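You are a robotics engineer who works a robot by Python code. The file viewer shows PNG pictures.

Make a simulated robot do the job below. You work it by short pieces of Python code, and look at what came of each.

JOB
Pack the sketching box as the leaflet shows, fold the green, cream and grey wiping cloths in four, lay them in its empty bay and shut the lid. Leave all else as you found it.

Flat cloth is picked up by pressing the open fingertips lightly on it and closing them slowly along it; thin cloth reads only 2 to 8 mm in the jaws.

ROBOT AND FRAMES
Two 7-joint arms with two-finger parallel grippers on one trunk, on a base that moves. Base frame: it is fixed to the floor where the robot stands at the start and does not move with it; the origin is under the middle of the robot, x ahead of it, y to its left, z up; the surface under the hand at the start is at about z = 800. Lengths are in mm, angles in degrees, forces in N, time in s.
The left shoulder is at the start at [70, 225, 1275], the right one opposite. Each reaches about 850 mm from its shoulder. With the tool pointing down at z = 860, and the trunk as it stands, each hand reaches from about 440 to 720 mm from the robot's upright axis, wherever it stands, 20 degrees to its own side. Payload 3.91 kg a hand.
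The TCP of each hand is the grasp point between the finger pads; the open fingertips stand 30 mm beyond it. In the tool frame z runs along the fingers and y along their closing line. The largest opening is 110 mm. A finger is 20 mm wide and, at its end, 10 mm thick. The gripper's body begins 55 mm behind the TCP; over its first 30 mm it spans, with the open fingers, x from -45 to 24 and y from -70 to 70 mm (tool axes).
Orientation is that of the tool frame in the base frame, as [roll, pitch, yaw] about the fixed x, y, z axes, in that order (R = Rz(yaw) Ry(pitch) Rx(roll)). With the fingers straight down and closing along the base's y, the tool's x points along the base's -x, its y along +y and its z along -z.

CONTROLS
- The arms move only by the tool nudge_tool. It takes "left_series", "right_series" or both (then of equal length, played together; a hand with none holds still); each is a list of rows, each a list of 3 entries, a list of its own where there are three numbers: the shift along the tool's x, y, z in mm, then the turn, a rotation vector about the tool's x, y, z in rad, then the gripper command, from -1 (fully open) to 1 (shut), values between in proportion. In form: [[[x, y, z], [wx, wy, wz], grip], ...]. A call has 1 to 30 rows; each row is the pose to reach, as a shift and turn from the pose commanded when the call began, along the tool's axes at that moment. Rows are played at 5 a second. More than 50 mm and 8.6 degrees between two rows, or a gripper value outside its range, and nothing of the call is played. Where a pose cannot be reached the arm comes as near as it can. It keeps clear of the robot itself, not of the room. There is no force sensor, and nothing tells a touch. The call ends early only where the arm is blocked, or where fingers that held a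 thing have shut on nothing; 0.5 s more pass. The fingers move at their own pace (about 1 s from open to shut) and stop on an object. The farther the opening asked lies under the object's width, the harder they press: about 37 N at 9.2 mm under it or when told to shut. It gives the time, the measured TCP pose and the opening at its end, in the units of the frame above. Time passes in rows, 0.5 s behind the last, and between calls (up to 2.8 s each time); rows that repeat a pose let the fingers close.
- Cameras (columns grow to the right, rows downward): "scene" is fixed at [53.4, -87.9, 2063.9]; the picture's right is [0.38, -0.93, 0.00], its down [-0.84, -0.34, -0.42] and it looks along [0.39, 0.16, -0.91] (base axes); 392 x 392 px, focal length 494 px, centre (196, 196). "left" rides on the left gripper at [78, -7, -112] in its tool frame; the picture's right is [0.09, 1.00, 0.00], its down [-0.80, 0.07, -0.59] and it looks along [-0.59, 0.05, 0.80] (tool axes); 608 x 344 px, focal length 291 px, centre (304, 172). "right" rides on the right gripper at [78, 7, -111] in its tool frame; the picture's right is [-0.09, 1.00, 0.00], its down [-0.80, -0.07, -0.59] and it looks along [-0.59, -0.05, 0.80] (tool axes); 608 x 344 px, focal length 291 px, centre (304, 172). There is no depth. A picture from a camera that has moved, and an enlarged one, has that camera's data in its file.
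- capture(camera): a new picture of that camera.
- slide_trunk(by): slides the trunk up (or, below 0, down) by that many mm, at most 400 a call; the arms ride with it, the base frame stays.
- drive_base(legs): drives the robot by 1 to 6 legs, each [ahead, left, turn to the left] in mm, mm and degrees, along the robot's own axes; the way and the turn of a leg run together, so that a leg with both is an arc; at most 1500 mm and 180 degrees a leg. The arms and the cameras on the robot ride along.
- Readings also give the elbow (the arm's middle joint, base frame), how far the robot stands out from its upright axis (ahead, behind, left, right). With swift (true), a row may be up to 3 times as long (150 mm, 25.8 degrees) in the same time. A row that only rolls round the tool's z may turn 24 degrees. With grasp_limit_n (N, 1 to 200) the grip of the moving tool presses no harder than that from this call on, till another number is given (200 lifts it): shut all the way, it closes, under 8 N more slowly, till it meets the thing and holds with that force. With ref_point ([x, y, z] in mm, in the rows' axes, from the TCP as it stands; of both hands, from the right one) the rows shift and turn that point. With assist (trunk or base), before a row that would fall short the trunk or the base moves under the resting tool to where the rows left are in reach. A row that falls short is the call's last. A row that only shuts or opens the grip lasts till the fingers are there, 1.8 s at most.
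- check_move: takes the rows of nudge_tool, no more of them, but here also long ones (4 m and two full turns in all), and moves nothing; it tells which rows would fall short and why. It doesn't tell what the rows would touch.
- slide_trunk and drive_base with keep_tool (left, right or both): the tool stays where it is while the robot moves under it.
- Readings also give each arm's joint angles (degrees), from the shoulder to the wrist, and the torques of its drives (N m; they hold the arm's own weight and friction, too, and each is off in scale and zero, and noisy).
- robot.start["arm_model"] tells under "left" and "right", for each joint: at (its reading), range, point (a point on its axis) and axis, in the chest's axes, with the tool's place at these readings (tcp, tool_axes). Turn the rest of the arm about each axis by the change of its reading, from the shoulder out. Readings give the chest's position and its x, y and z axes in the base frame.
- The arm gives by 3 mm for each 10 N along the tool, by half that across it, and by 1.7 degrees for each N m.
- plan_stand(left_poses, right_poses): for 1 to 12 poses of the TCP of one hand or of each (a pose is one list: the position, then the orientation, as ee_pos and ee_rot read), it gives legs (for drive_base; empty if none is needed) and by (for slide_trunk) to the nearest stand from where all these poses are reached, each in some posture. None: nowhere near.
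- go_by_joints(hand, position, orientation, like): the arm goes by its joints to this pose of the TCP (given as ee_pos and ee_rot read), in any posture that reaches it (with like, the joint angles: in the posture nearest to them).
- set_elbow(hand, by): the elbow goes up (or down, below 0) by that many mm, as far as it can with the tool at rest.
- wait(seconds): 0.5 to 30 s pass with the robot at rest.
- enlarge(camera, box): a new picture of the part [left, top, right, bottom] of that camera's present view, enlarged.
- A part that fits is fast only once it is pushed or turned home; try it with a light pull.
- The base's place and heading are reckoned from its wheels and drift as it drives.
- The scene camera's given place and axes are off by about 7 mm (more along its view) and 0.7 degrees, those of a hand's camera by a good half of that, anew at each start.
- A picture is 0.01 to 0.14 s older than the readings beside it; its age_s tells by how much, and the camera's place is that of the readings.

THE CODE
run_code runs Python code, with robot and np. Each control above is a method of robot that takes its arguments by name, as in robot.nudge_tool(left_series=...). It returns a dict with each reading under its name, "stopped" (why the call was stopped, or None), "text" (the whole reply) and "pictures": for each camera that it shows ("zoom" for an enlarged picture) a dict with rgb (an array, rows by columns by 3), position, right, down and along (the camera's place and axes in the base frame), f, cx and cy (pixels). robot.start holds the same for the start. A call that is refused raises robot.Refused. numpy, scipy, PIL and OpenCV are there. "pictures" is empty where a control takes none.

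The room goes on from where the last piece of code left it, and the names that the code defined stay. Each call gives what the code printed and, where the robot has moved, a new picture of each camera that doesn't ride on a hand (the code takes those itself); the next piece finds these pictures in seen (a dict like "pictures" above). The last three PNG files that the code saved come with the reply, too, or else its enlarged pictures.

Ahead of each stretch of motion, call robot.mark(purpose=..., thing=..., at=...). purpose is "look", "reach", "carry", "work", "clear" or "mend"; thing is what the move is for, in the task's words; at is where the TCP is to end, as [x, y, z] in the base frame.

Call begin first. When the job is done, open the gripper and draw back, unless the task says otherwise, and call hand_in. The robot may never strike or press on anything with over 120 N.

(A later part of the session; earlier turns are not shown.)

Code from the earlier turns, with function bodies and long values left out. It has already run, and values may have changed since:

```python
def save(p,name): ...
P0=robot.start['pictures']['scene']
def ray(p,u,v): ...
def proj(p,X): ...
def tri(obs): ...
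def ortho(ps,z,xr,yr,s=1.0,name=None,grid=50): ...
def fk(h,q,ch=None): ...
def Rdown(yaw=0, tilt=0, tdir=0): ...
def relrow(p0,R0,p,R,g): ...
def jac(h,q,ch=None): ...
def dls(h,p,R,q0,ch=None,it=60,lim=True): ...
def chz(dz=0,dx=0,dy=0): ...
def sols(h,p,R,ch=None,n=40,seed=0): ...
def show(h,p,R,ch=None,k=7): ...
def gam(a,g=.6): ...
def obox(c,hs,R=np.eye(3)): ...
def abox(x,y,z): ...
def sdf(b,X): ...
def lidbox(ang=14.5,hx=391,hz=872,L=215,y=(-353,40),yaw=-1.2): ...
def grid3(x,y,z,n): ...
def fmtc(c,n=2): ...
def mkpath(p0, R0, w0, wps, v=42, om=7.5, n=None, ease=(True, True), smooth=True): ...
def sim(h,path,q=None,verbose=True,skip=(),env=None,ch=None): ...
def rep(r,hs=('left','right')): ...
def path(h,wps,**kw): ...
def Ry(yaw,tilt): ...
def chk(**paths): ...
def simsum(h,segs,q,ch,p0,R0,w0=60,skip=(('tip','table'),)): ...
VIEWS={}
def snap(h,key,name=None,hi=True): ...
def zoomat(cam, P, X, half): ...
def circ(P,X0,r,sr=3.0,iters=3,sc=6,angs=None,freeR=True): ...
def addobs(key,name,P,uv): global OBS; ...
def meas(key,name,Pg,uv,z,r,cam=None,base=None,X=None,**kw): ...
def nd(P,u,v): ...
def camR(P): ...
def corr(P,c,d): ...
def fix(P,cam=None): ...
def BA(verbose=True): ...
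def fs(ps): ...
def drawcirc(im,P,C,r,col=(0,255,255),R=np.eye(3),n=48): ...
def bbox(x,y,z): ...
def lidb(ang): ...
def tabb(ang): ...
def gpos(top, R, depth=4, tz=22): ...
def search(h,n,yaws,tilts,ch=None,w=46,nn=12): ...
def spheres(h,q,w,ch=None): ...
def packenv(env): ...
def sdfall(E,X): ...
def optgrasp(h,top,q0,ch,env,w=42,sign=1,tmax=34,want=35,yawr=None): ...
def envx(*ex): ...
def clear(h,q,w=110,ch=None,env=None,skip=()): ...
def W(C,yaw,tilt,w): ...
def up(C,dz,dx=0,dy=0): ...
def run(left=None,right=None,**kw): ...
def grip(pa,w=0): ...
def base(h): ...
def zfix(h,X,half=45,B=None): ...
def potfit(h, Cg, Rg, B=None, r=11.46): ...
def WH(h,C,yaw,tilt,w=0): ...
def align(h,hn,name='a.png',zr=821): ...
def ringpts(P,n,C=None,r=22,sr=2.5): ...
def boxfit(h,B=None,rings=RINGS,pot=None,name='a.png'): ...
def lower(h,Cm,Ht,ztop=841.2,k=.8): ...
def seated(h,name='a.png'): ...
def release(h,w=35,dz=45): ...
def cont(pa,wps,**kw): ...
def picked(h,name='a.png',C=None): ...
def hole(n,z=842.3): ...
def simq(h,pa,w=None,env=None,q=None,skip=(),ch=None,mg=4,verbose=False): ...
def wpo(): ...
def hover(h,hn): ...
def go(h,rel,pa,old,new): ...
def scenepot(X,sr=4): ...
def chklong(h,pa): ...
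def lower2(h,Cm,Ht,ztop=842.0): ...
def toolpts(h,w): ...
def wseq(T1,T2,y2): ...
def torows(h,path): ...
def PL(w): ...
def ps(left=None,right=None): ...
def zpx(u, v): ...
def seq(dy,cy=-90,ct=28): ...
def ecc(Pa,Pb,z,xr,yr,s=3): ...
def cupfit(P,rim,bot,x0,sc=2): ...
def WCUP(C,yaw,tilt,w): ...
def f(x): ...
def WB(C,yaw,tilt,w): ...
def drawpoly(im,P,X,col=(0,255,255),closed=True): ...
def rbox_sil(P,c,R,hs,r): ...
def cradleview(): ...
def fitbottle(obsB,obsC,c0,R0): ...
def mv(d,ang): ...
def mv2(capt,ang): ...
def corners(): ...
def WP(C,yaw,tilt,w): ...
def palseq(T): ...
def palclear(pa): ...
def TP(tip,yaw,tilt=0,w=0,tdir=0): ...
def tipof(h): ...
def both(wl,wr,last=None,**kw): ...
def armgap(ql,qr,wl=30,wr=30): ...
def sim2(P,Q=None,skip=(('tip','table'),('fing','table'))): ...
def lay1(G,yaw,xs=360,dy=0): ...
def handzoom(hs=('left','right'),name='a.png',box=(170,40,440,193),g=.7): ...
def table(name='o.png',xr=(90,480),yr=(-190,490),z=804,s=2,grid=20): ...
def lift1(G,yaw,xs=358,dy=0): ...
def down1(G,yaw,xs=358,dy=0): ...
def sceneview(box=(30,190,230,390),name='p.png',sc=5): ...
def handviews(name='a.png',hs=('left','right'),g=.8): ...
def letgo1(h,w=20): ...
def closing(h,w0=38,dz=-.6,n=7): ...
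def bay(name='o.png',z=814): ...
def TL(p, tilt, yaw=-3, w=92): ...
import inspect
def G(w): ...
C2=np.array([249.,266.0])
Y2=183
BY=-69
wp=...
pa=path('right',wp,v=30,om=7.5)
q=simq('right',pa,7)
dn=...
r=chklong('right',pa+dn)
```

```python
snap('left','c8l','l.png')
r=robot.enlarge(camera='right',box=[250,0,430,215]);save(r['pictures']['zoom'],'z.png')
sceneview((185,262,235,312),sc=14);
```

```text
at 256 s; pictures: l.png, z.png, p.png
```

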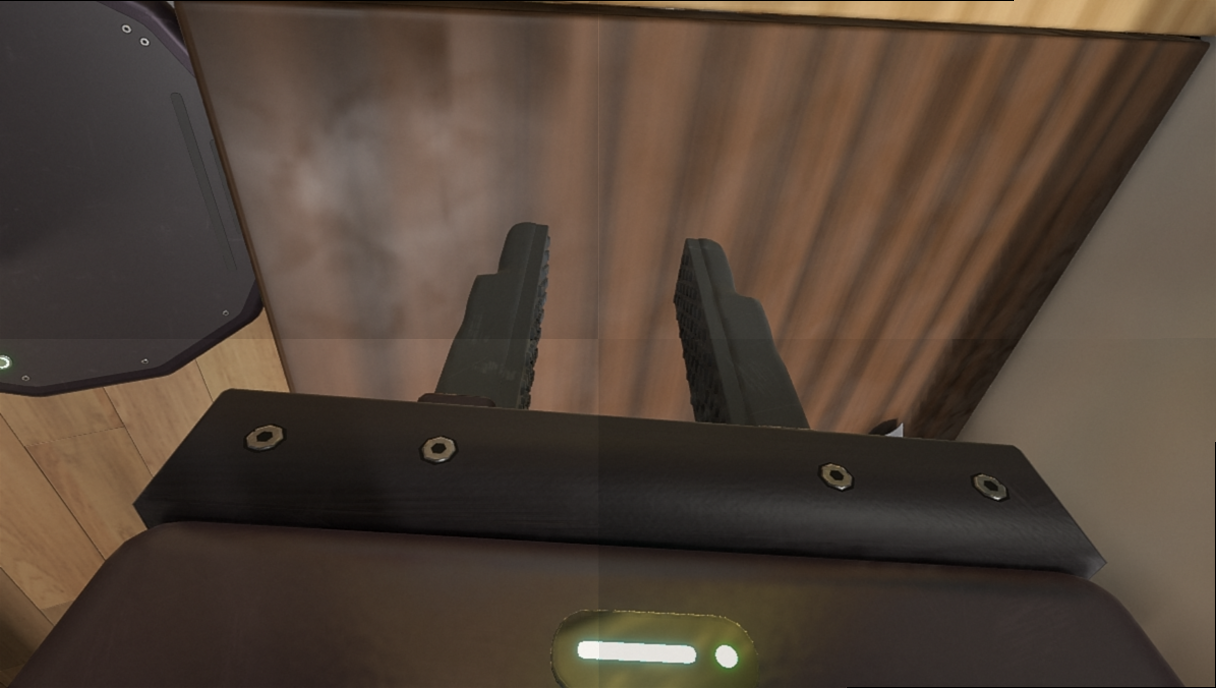

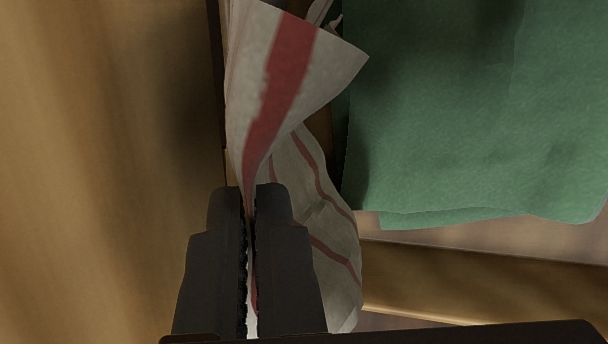

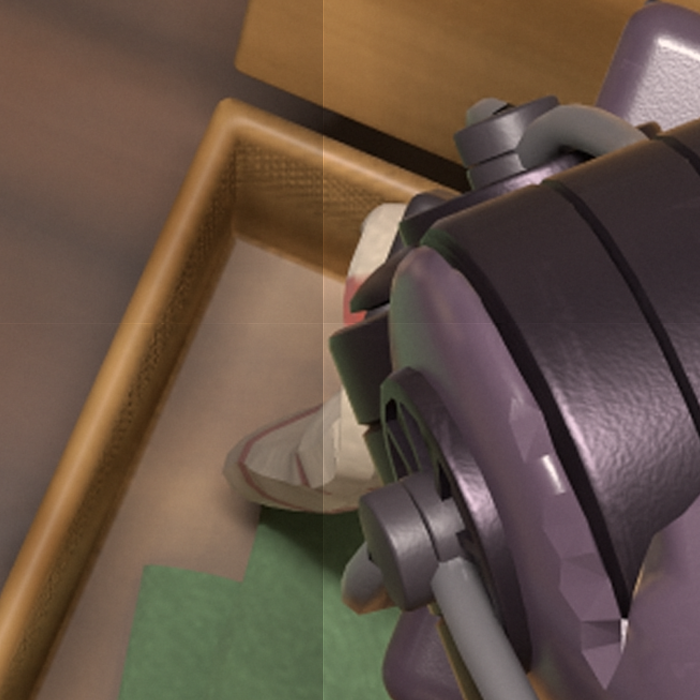

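```python
dn=path('right',[TP([367,BY,914],90,18),TP([346,BY,895],90,19),TP([306,BY,866],90,22),TP([272,BY,841],90,24),TP([252,BY,829],90,25)],v=18);simq('right',dn,7)
r=chk(right=dn);assert 'every row' in r['text']
robot.mark(purpose='carry',thing='cream wiping cloth',at=dn[-1][0].round().tolist())
run(right=dn)
snap('right','tmp','r.png');bay();
```

```text
right 11 rows q [  78   68 -127  115  -22  -37   28] elb [  33. -285. 1282.] err0.0 lim20@10 j3 | fing-fw:19@10 body-fw:20@10 tip-table:23@10 tip-lid:30@1 body-lid:31@1 tip-fw:37@10 tip-bw:41@2
['every row is in reach']
t 258.7 stopped None
right [239.3, -69.0, 856.6] [-155.1, 0.2, -89.9] w 3.3 q [  75   69 -124  116  -23  -38   27] elb [27.0, -289.0, 1277.0] err [-0.   0.   0.4]
at 259 s; pictures: scene, r.png, o.png
```

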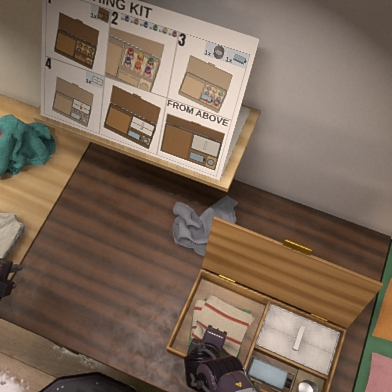

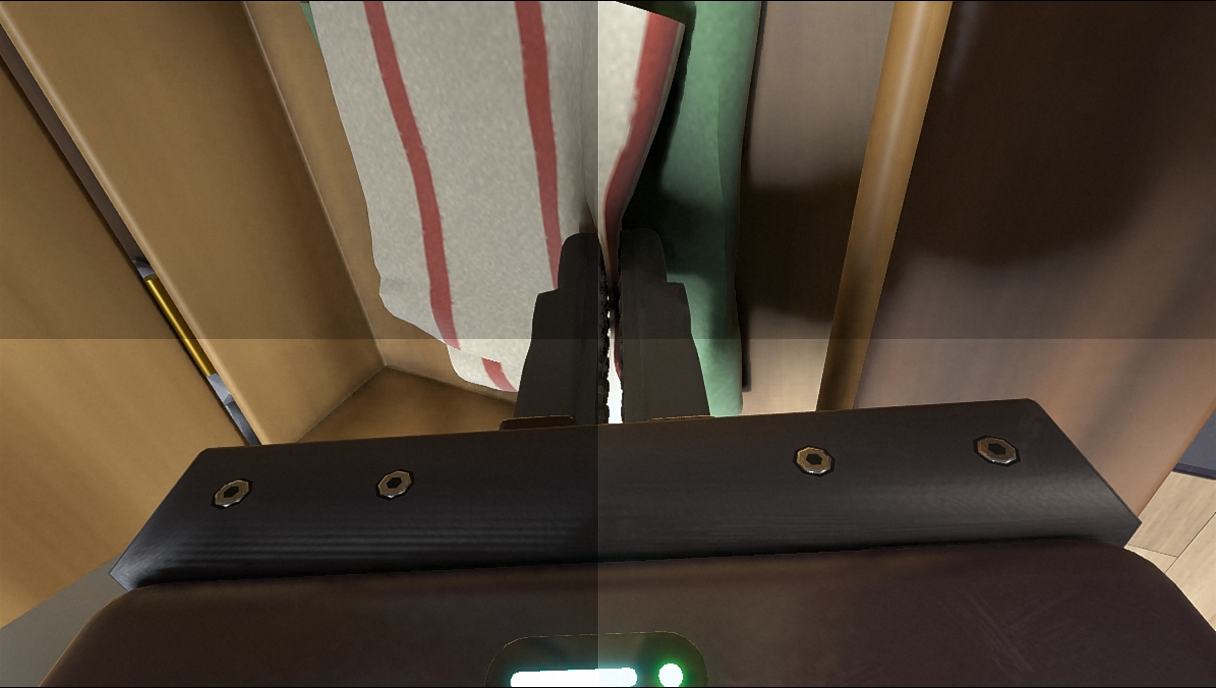

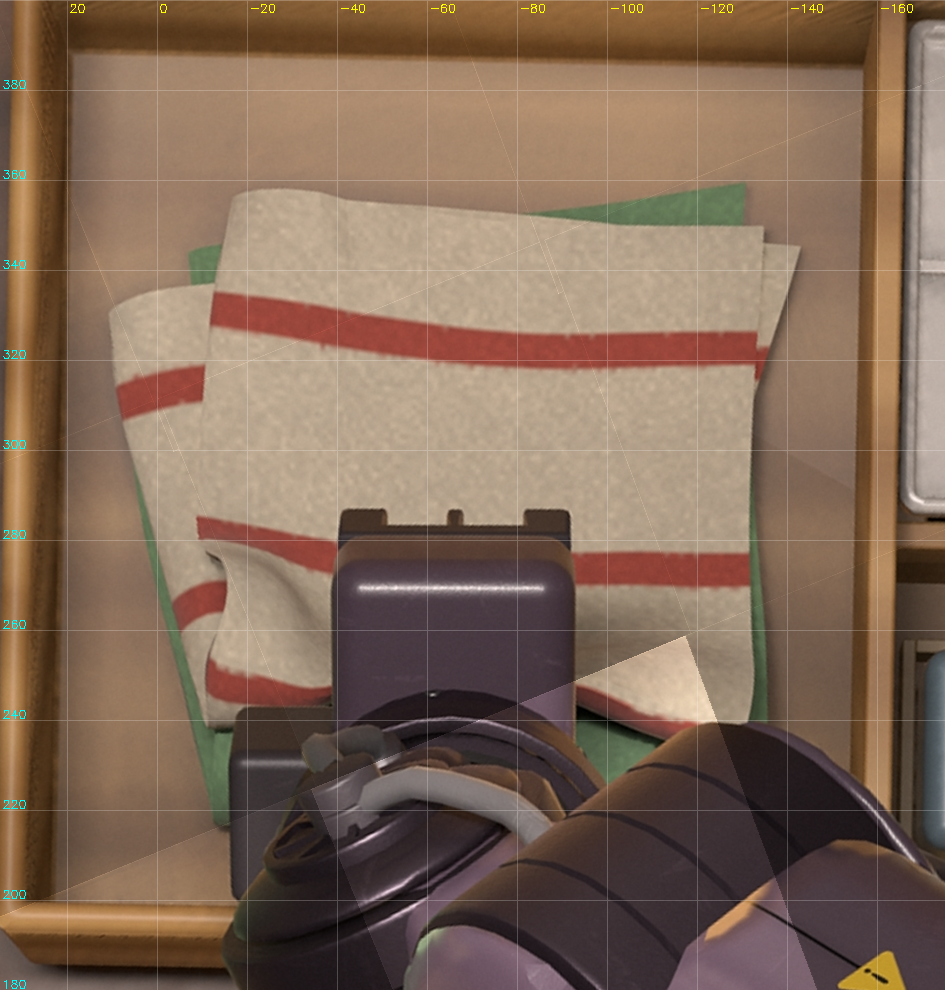

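```python
pa=[TP([249,BY,829],90,25,22),TP([244,BY,829.5],90,22,22),TP([238,BY,831],90,17,22),TP([232,BY,837],90,11,22),TP([228,BY,856],90,9,22),TP([232,BY+5,880],90,12,14)]
simq('right',pa);r=chk(right=pa);assert 'every row' in r['text']
robot.mark(purpose='clear',thing='cream wiping cloth',at=pa[-1][0].round().tolist())
run(right=pa); snap('right','c9r','r.png'); S9=bay()
```

```text
right 6 rows q [  85   68 -117  119  -53  -25   44] elb [  37. -285. 1299.] err0.0 lim23@0 j3 | fing-fw:7@2 tip-fw:13@4 tip-table:20@0 body-fw:21@0 fing-table:42@0 body-lw:49@0 roll-fw:51@0
['every row is in reach']
t 260.7 stopped None
right [225.4, -64.0, 909.4] [-167.9, 0.1, -89.8] w 14.5 q [  83   69 -115  120  -54  -26   44] elb [35.0, -288.0, 1296.0] err [-0.4  0.   0.1]
at 261 s; pictures: scene, r.png, o.png
```

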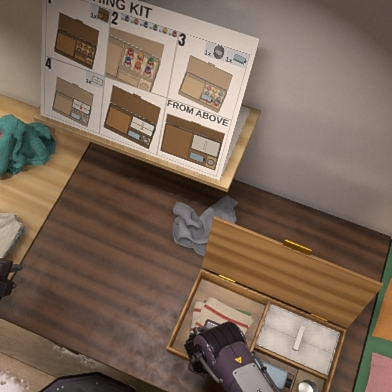

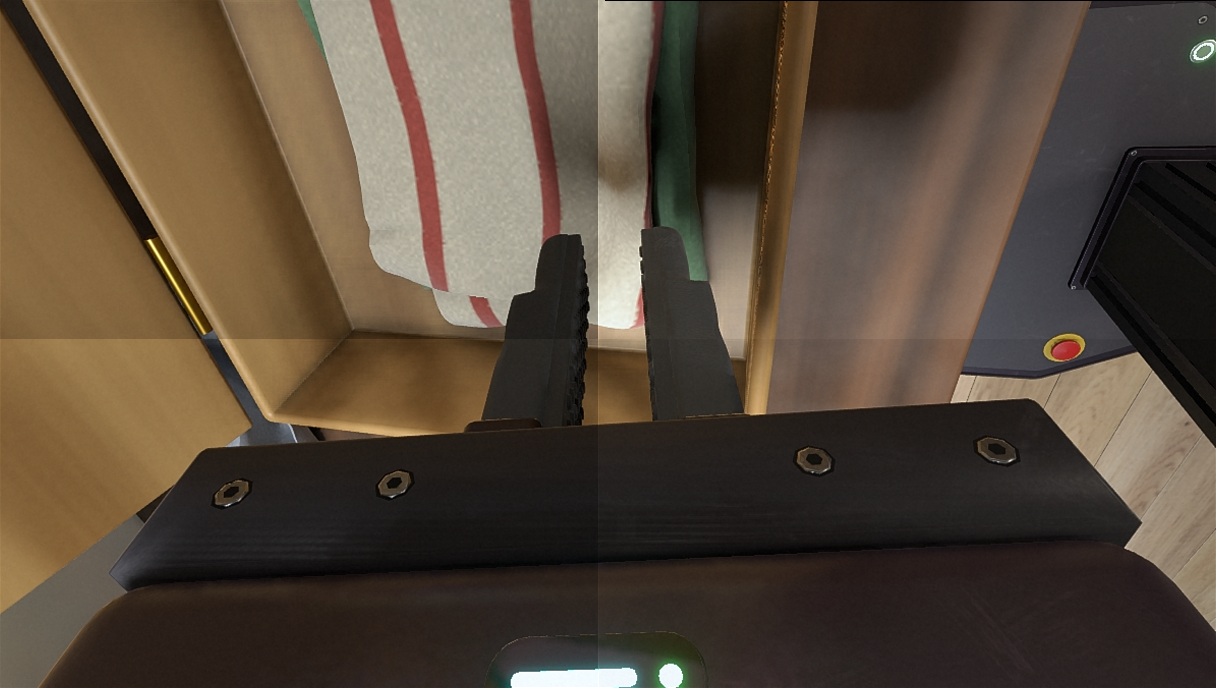

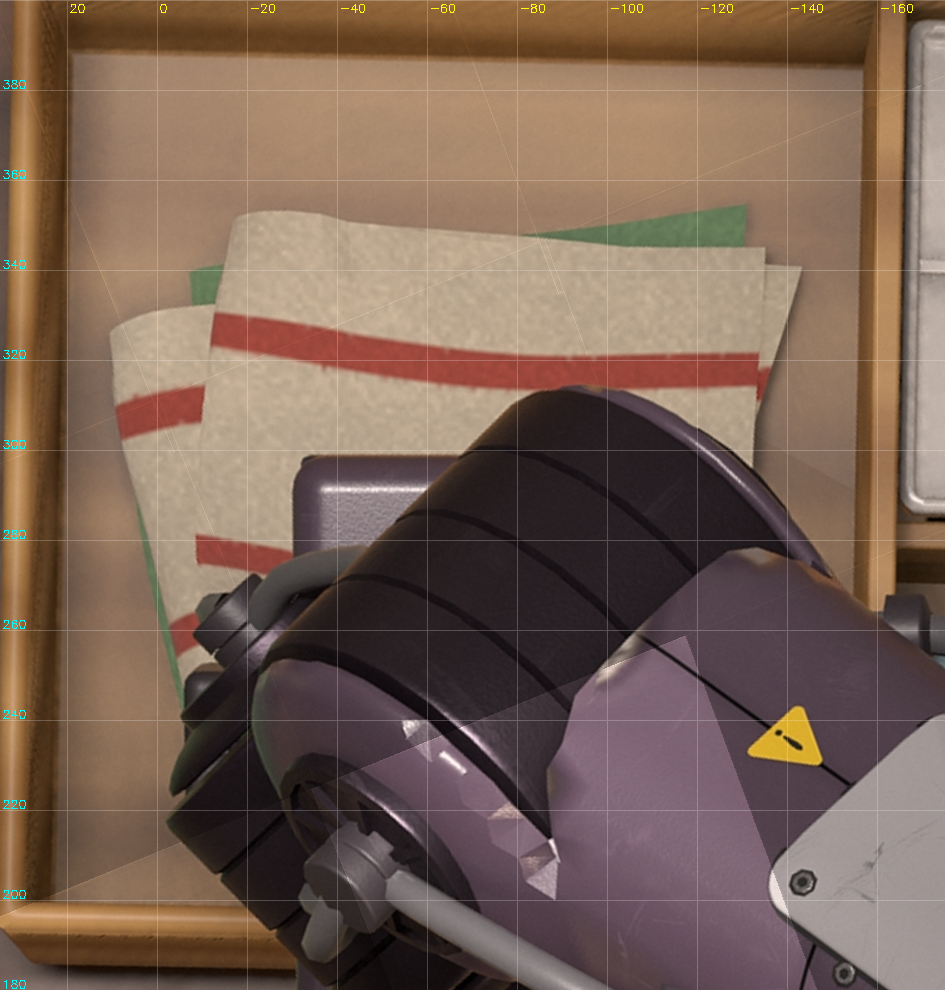

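```python
R_=fix(VIEWS['c9r']);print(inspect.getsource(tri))
Sf=S9
def sc_pt(S,x,y,z): return proj(S,np.array([x,y,z],float))
for (x,y),(u,v),n in [((351.5,-17),(378,266),'top corner'),((326,10.5),(443,320),'low corner'),((327,-12.5),(438,290),'stripe end')]:
    uv=sc_pt(Sf,x,y,814)
    o1,d1=ray(Sf,*uv);o2,d2=ray(R_,u,v)
    A=np.stack([d1,-d2],1);t=np.linalg.lstsq(A,o2-o1,rcond=None)[0];print(n,(o1+d1*t[0]).round(1),(o2+d2*t[1]).round(1))
ortho(R_,815,(300,400),(-110,30),7,'a.png',grid=10);
T0=np.array([353.,-29,811.5])
pa=path('right',[TP([290,-45,872],90,19,0),TP([345,-30,845],90,24,0),TP([353,-29,818],90,25,0)],v=30)
q=simq('right',pa+[TP(T0,90,25,0),TP(T0+[0,22,0],90,25,0)],verbose=True)
```

```text
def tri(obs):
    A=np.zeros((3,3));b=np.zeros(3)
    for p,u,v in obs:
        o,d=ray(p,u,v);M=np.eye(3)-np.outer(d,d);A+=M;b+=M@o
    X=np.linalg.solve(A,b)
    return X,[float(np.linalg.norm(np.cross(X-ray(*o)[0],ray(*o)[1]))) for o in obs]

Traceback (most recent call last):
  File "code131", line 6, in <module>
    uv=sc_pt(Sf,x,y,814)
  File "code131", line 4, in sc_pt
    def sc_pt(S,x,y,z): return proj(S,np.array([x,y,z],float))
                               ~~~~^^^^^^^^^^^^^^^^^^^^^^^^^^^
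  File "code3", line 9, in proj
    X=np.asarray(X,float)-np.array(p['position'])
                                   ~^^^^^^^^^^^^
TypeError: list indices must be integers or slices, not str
at 261 s; pictures: none, as the robot has not moved
```

```python
Sf=fix(P0,'scene')
for (x,y),(u,v),n in [((351.5,-17),(378,266),'top corner'),((326,10.5),(443,320),'low corner'),((327,-12.5),(438,290),'stripe end')]:
    uv=proj(Sf,np.array([x,y,814.]));X,e=tri([(Sf,*uv),(R_,u,v)]);print(n,X.round(1),np.round(e,1))
ortho(R_,815,(300,400),(-110,30),7,'a.png',grid=10);
T0=np.array([353.,-29,811.5])
pa=path('right',[TP([290,-45,872],90,19,0),TP([345,-30,845],90,24,0),TP([353,-29,818],90,25,0)],v=30)
q=simq('right',pa+[TP(T0,90,25,0),TP(T0+[0,22,0],90,25,0)],verbose=True)
```

```text
top corner [354.3 -20.  814.7] [4.2 4.2]
low corner [329.8   7.9 813.8] [4.5 4.5]
stripe end [327.  -13.6 819.1] [1.3 1.3]
0 [239 -59 909] q [  83   67 -115  118  -52  -26   44] e0 elb [  43 -282 1295] tip-fw:41 fing-fw:43 tip-lw:67
1 [264 -50 904] q [  82   64 -115  115  -49  -28   43] e0 elb [  57 -274 1291] tip-lw:58 fing-fw:62 fing-lw:63
2 [288 -43 898] q [  81   60 -115  111  -46  -29   42] e0 elb [  71 -266 1286] tip-lw:50 fing-lw:53 body-fw:58
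3 [312 -35 889] q [  80   57 -114  107  -43  -29   41] e0 elb [  85 -255 1280] tip-lw:42 fing-lw:43 body-lw:46
4 [332 -30 874] q [  78   53 -115  102  -38  -30   39] e0 elb [  97 -244 1271] body-lw:27 tip-bw:34 fing-lw:36
5 [339 -29 856] q [  76   51 -116   98  -35  -30   37] e0 elb [ 103 -237 1262] body-lw:8 tip-table:24 tip-bw:26
6 [340 -29 845] q [  75   50 -116   97  -32  -30   36] e0 elb [ 105 -233 1257] body-lw:2 tip-table:14 tip-bw:25
7 [340 -29 839] q [  74   50 -116   96  -31  -30   36] e0 elb [ 106 -231 1254] body-lw:1 tip-table:7 tip-bw:25
8 [340  -7 839] q [  73   47 -116   96  -33  -32   39] e0 elb [ 116 -220 1249] body-lw:2 tip-table:7 fing-lw:12
right 9 rows q [  73   47 -116   96  -33  -32   39] elb [ 116. -220. 1249.] err0.1 lim26@0 j4 | body-lw:1@7 tip-table:7@8 fing-lw:12@8 tip-lw:13@8 tip-bw:25@6 fing-table:29@8 body-lid:30@7
at 261 s; pictures: a.png
```

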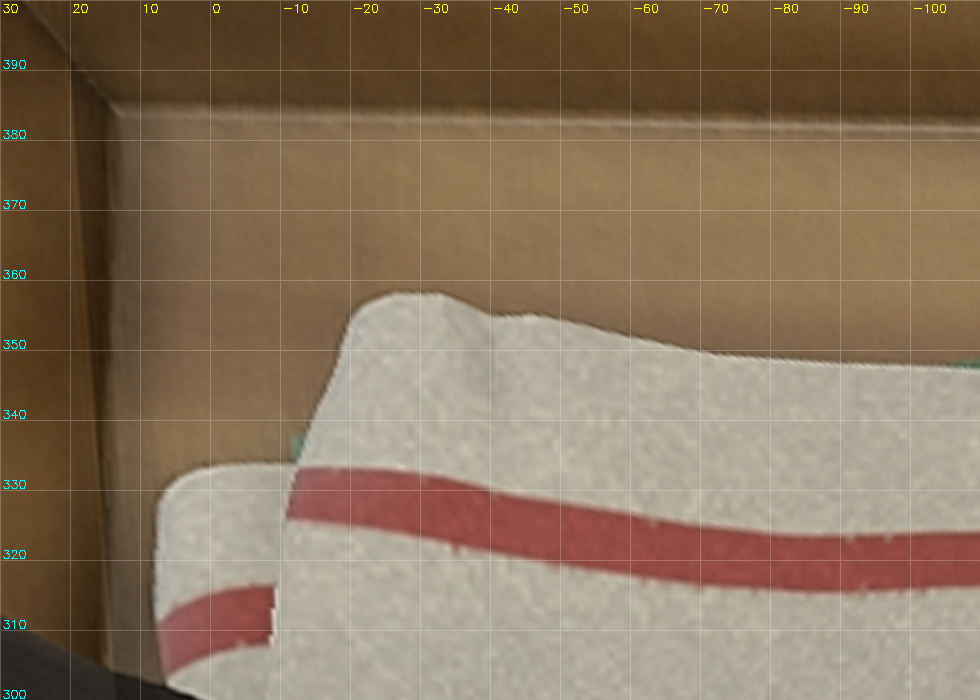

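```python
T0=np.array([356.,-33,811.3])
pa=path('right',[TP([275,-55,895],55,15,0),TP([325,-38,880],12,18,0),TP([352,-33,845],2,18,0),TP([356,-33,820],2,18,0)],v=30,om=8)
q=simq('right',pa+[TP(T0,2,18,0),TP(T0+[0,22,0],2,18,0)],verbose=True)
r=chk(right=pa+[TP(T0,2,18,0),TP(T0+[0,22,0],2,18,0)])
```

```text
0 [231 -63 912] q [  83   68 -115  119  -54  -25   48] e0 elb [  37 -285 1297] tip-fw:31 fing-fw:40 tip-lw:71
1 [240 -61 917] q [  83   68 -113  118  -55  -25   56] e0 elb [  40 -284 1297] tip-fw:42 fing-fw:49 tip-lw:69
2 [249 -59 921] q [  83   67 -112  117  -55  -25   64] e0 elb [  43 -282 1296] tip-fw:53 fing-fw:58 tip-lw:67
3 [258 -57 923] q [  83   66 -111  116  -55  -25   71] e0 elb [  47 -280 1296] tip-fw:63 tip-lw:65 fing-fw:66
4 [267 -55 924] q [  82   65 -110  115  -56  -25   79] e0 elb [  52 -277 1294] tip-lw:64 tip-fw:73 fing-lw:74
5 [275 -53 924] q [  82   64 -109  114  -55  -25   86] e0 elb [  56 -275 1292] tip-lw:61 fing-lw:72 fing-fw:81
6 [283 -50 922] q [  81   63 -108  112  -55  -25   94] e0 elb [  61 -272 1289] tip-lw:58 fing-lw:69 body-lid:87
7 [290 -47 920] q [  80   62 -107  111  -54  -25  101] e0 elb [  65 -269 1286] tip-lw:55 fing-lw:66 tip-bw:79
8 [299 -43 916] q [  79   60 -106  109  -54  -26  108] e0 elb [  70 -265 1282] tip-lw:51 fing-lw:62 tip-bw:70
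9 [308 -40 912] q [  77   59 -105  107  -53  -26  115] e0 elb [  76 -260 1278] tip-lw:47 fing-lw:57 tip-bw:60
10 [323 -36 903] q [  76   56 -104  104  -52  -26  122] e0 elb [  86 -252 1271] tip-lw:42 tip-bw:45 fing-lw:48
11 [340 -33 881] q [  73   52 -104   97  -50  -25  125] e0 elb [  98 -240 1258] tip-bw:28 fing-lw:35 fing-bw:37
12 [346 -33 860] q [  71   50 -104   93  -47  -25  124] e0 elb [ 103 -232 1249] tip-bw:22 tip-table:28 fing-bw:29
13 [347 -33 849] q [  70   49 -105   91  -45  -25  123] e0 elb [ 105 -229 1243] tip-table:17 tip-bw:21 body-lw:24
14 [347 -33 840] q [  69   49 -105   90  -44  -25  123] e0 elb [ 107 -226 1240] tip-table:8 body-lw:15 tip-bw:21
15 [347 -11 840] q [  69   46 -105   90  -45  -26  125] e0 elb [ 116 -215 1235] tip-table:8 fing-lw:11 body-lw:15
right 16 rows q [  69   46 -105   90  -45  -26  125] elb [ 116. -215. 1235.] err0.0 lim25@0 j4 | tip-table:8@14 fing-lw:11@15 body-lw:15@14 tip-lw:17@15 tip-bw:21@14 fing-bw:28@14 tip-fw:31@0
['every row is in reach']
at 261 s; pictures: scene
```

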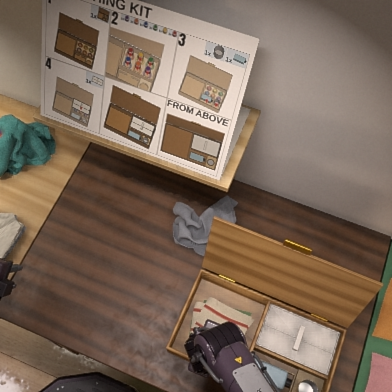

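```python
pa=path('right',[TP([275,-55,895],55,15,0),TP([325,-38,880],12,18,0),TP([352,-33,848],2,18,0),TP([356,-33,826],2,18,0)],v=30,om=8)
robot.mark(purpose='mend',thing='cream wiping cloth',at=[347,-11,840])
run(right=pa);snap('right','c10r','r.png');bay();
R_=fix(VIEWS['c10r']);ortho(R_,816,(260,400),(-160,30),5,'a.png',grid=10);
```

```text
t 263.8 stopped None
right [346.4, -33.0, 854.3] [-179.5, 17.9, -177.7] w 0.0 q [  71   50 -106   93  -45  -25  124] elb [105.0, -233.0, 1249.0] err [-0.3  0.  -0.2]
at 264 s; pictures: scene, r.png, o.png, a.png
```

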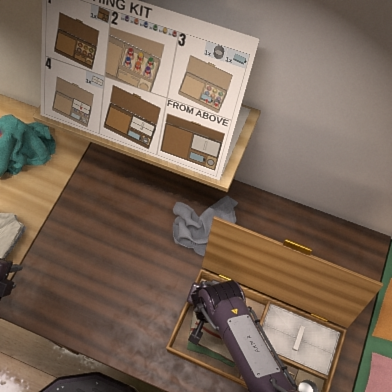

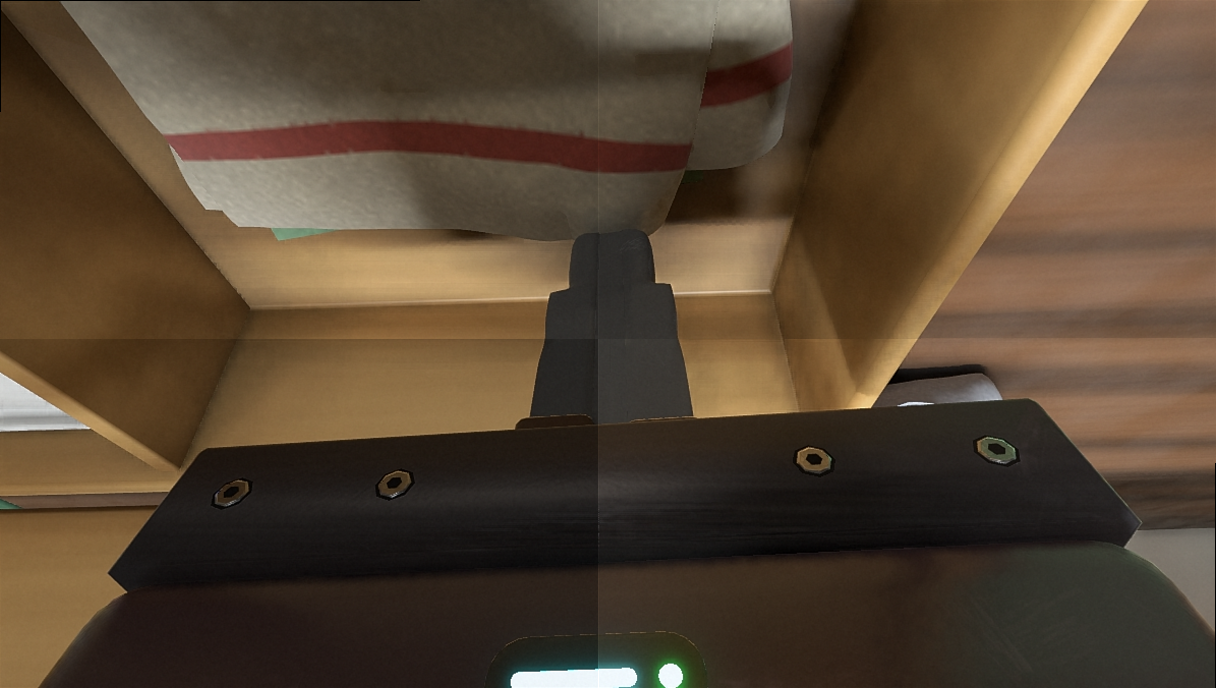

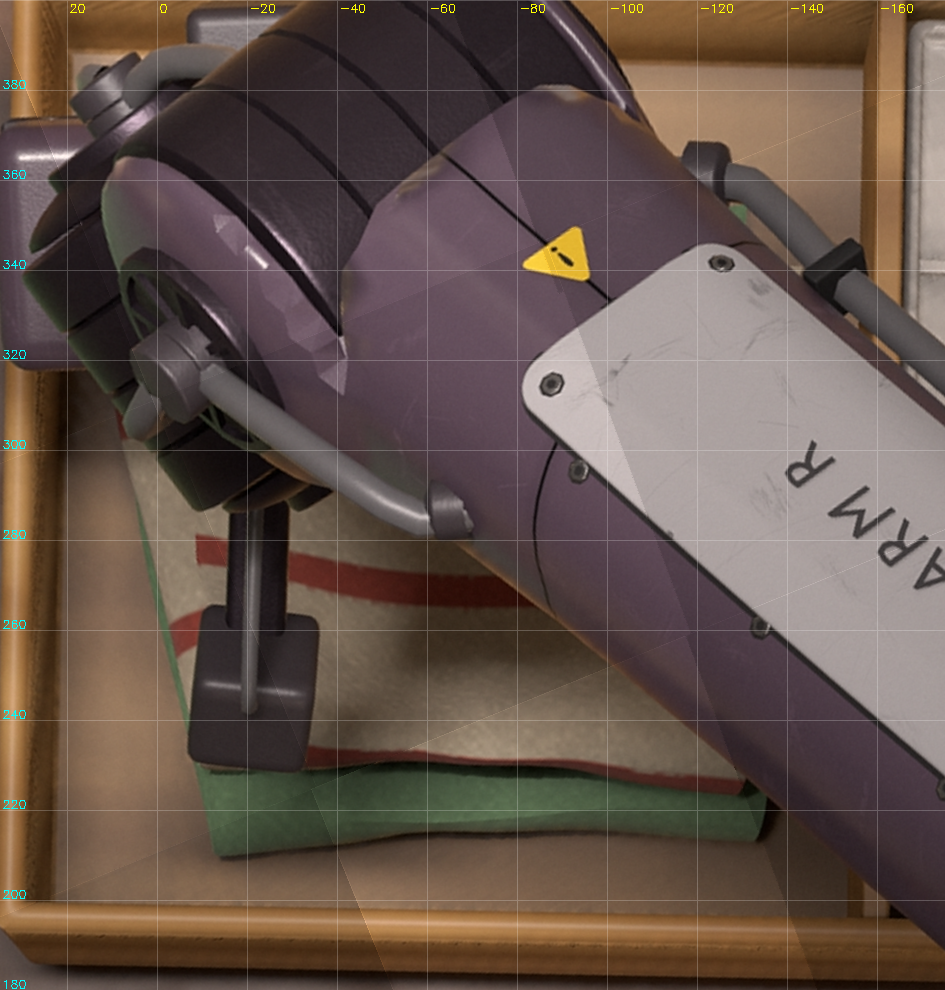

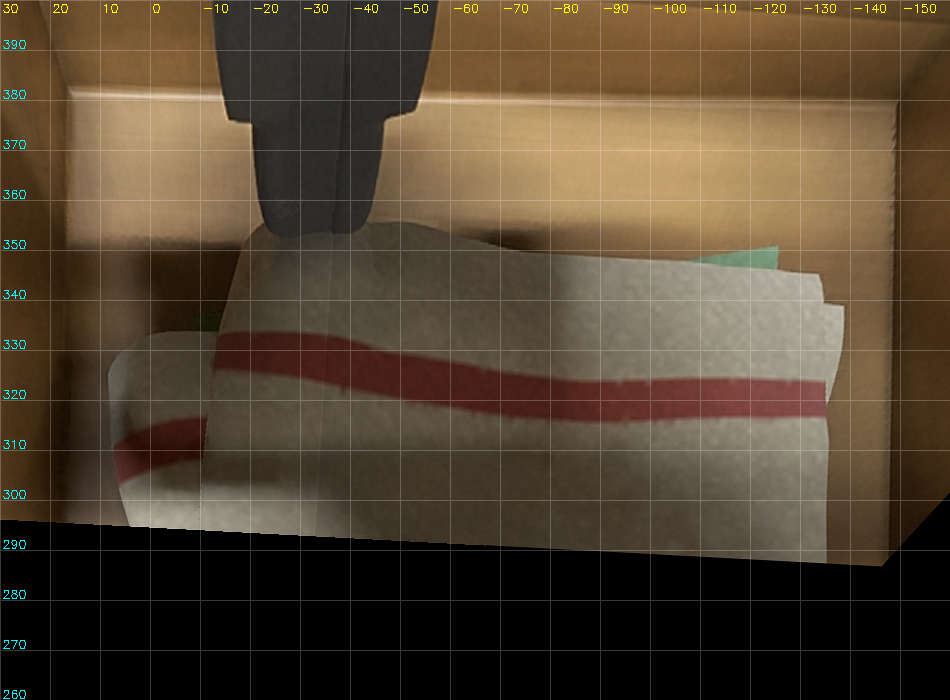

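```python
T0=np.array([354.5,-33,811.3])
run(right=[TP(T0+[0,0,7],2,18,0),TP(T0+[0,0,2],2,18,0),TP(T0,2,18,0),TP(T0+[0,3,0],2,18,0),TP(T0+[0,7,0],2,18,0),TP(T0+[0,11,0],2,18,0)])
print(tipof('right'));snap('right','c11r','r.png')
R_=fix(VIEWS['c11r']);ortho(R_,816,(260,400),(-160,30),5,'a.png',grid=10);bay();
```

```text
t 265.4 stopped None
right [346.0, -22.6, 842.8] [-179.4, 18.2, -177.6] w 0.0 q [  70   48 -106   92  -44  -26  124] elb [110.0, -225.0, 1240.0] err [ 0.8 -0.6  3. ]
[355.3744705  -22.5215226  814.30240108]
at 265 s; pictures: scene, r.png, a.png, o.png
```

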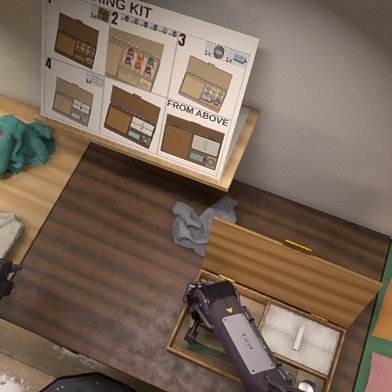

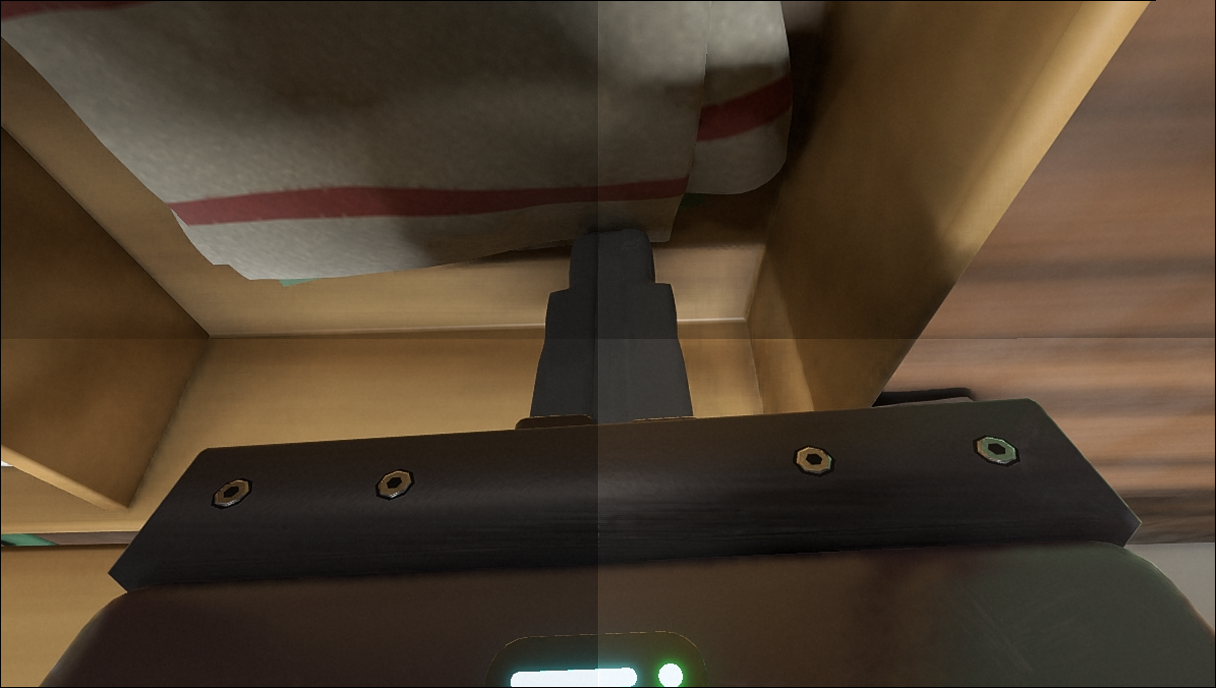

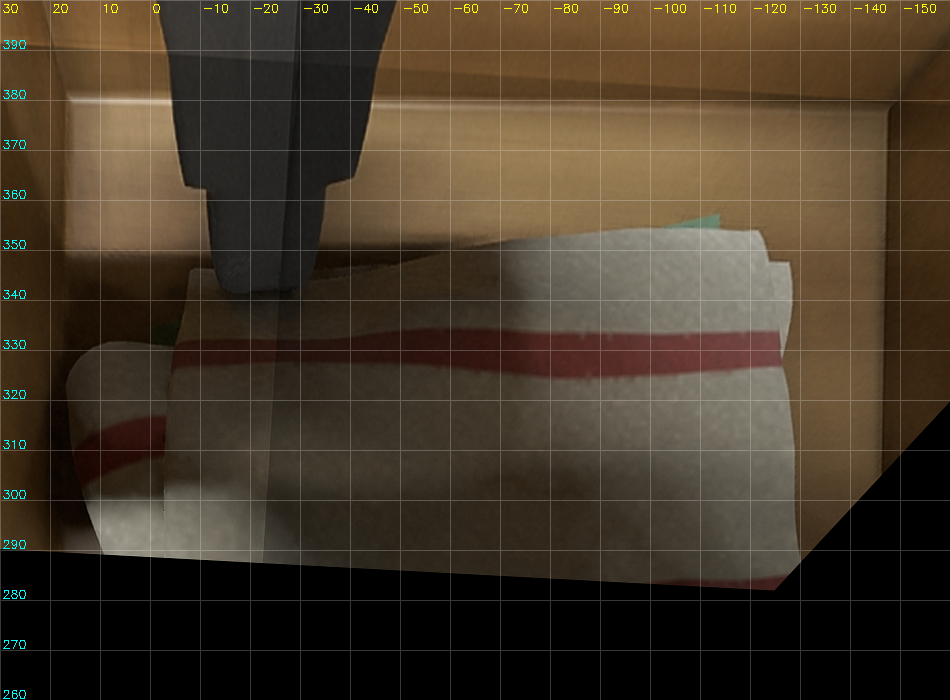

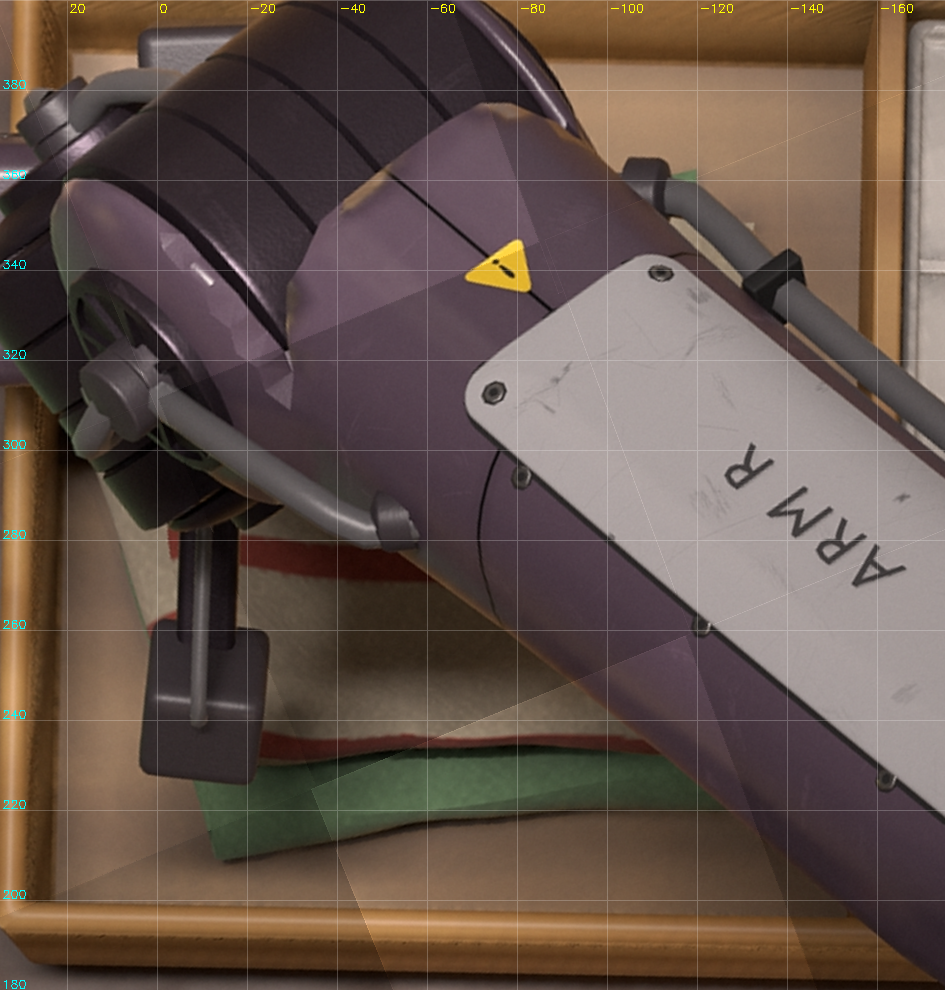

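```python
run(right=[TP(T0+[0,15,1],2,18,0),TP(T0+[0,20,1],2,18,0)])
print(tipof('right'));snap('right','c12r','r.png')
R_=fix(VIEWS['c12r']);ortho(R_,816,(260,400),(-160,30),5,'a.png',grid=10);bay();
```

```text
t 266.0 stopped None
right [345.8, -13.8, 843.0] [-179.3, 18.1, -177.6] w 0.0 q [  69   47 -105   92  -45  -26  125] elb [114.0, -221.0, 1238.0] err [ 0.6 -0.8  2.2]
[355.12677029 -13.7759243  814.48665617]
at 266 s; pictures: scene, r.png, a.png, o.png
```

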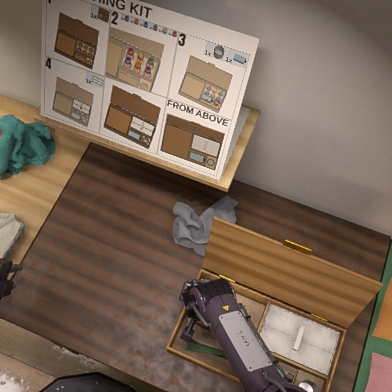

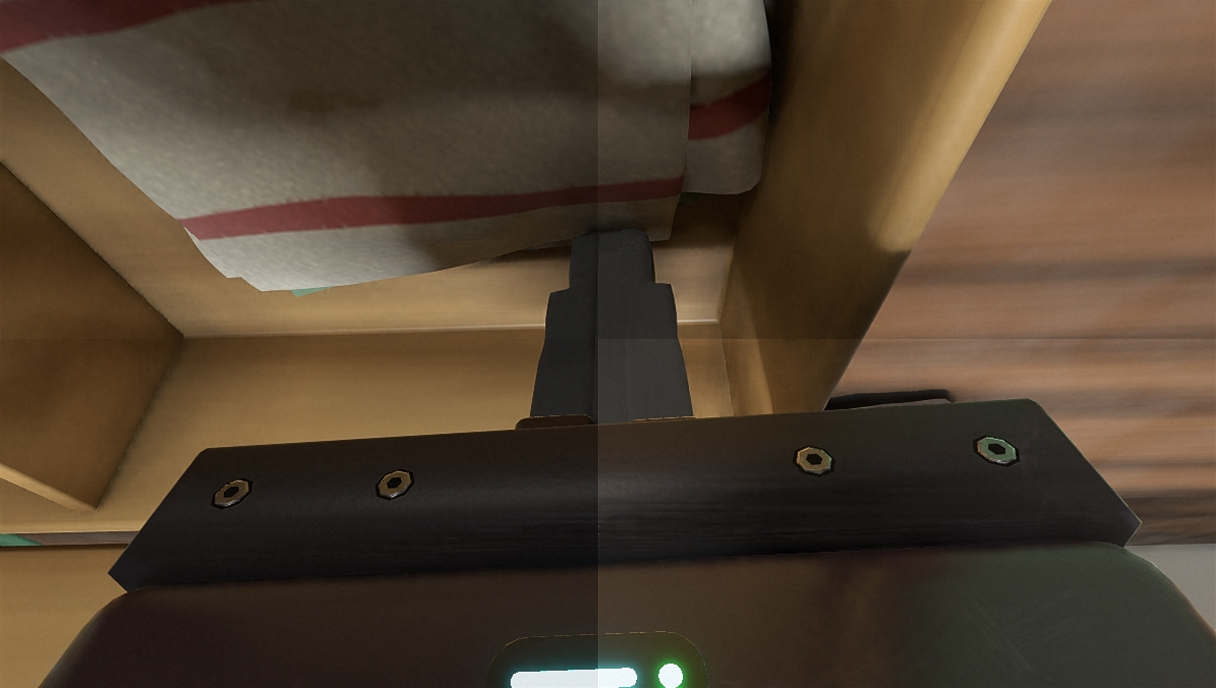

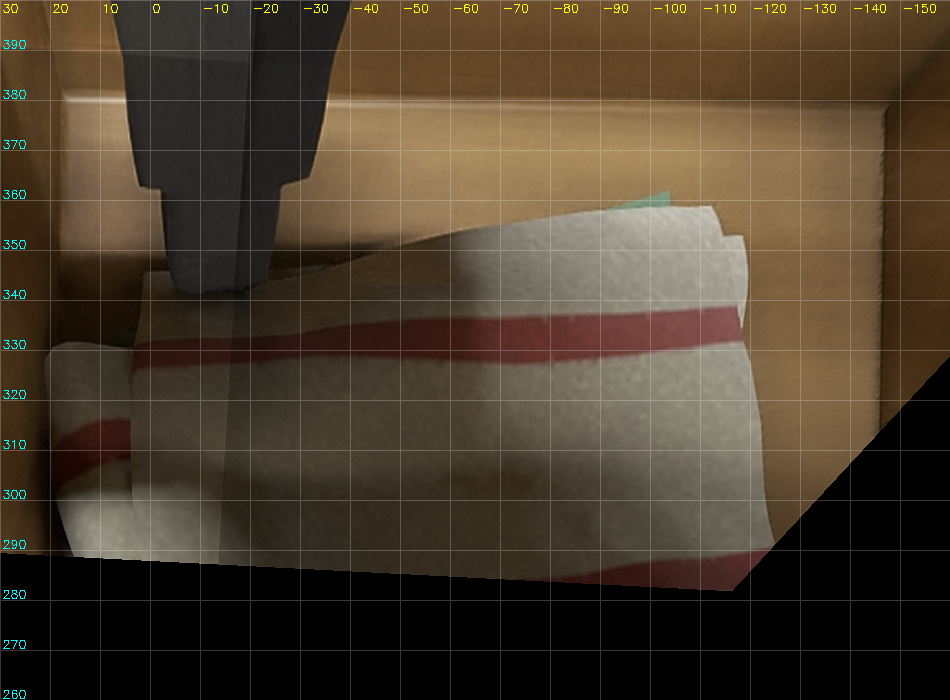

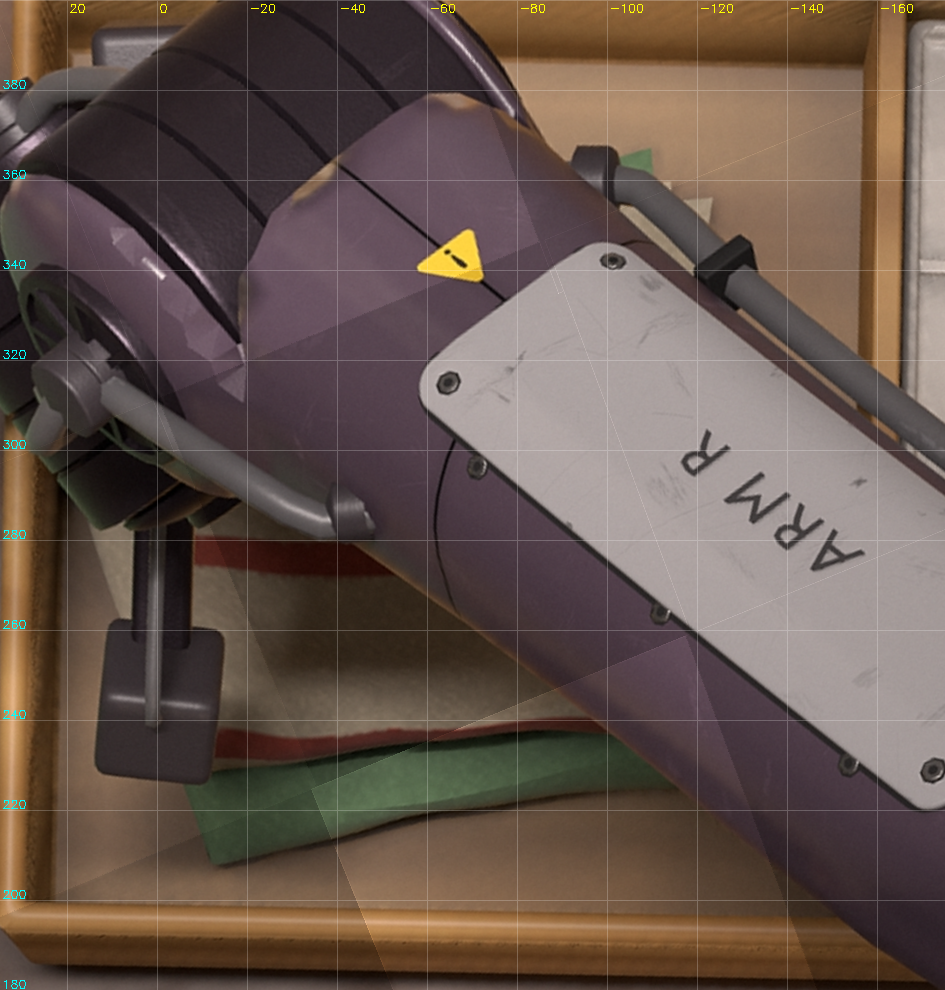

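```python
pa=[TP(T0+d,2,18,0) for d in ([3,17,1],[7,12,1],[10,8,1],[10,8,7],[6,8,25])]
simq('right',pa)
run(right=pa);snap('right','c13r','r.png')
R_=fix(VIEWS['c13r']);ortho(R_,816,(240,400),(-160,30),5,'a.png',grid=10);
S=table('o.png',xr=(400,700),yr=(-60,240),z=810,s=3.5,grid=20)
```

```text
right 5 rows q [  72   49 -104   92  -48  -25  125] elb [ 109. -226. 1250.] err0.1 lim36@4 j5 | tip-table:9@0 tip-bw:13@2 body-lw:16@2 fing-lw:16@0 fing-bw:20@2 tip-lw:22@0 body-lid:24@2
t 267.5 stopped None
right [350.4, -25.2, 865.0] [-179.4, 18.1, -178.1] w 0.0 q [  71   49 -103   94  -48  -26  126] elb [107.0, -230.0, 1248.0] err [-0.8 -0.2  0.2]
at 267 s; pictures: scene, r.png, a.png, o.png
```

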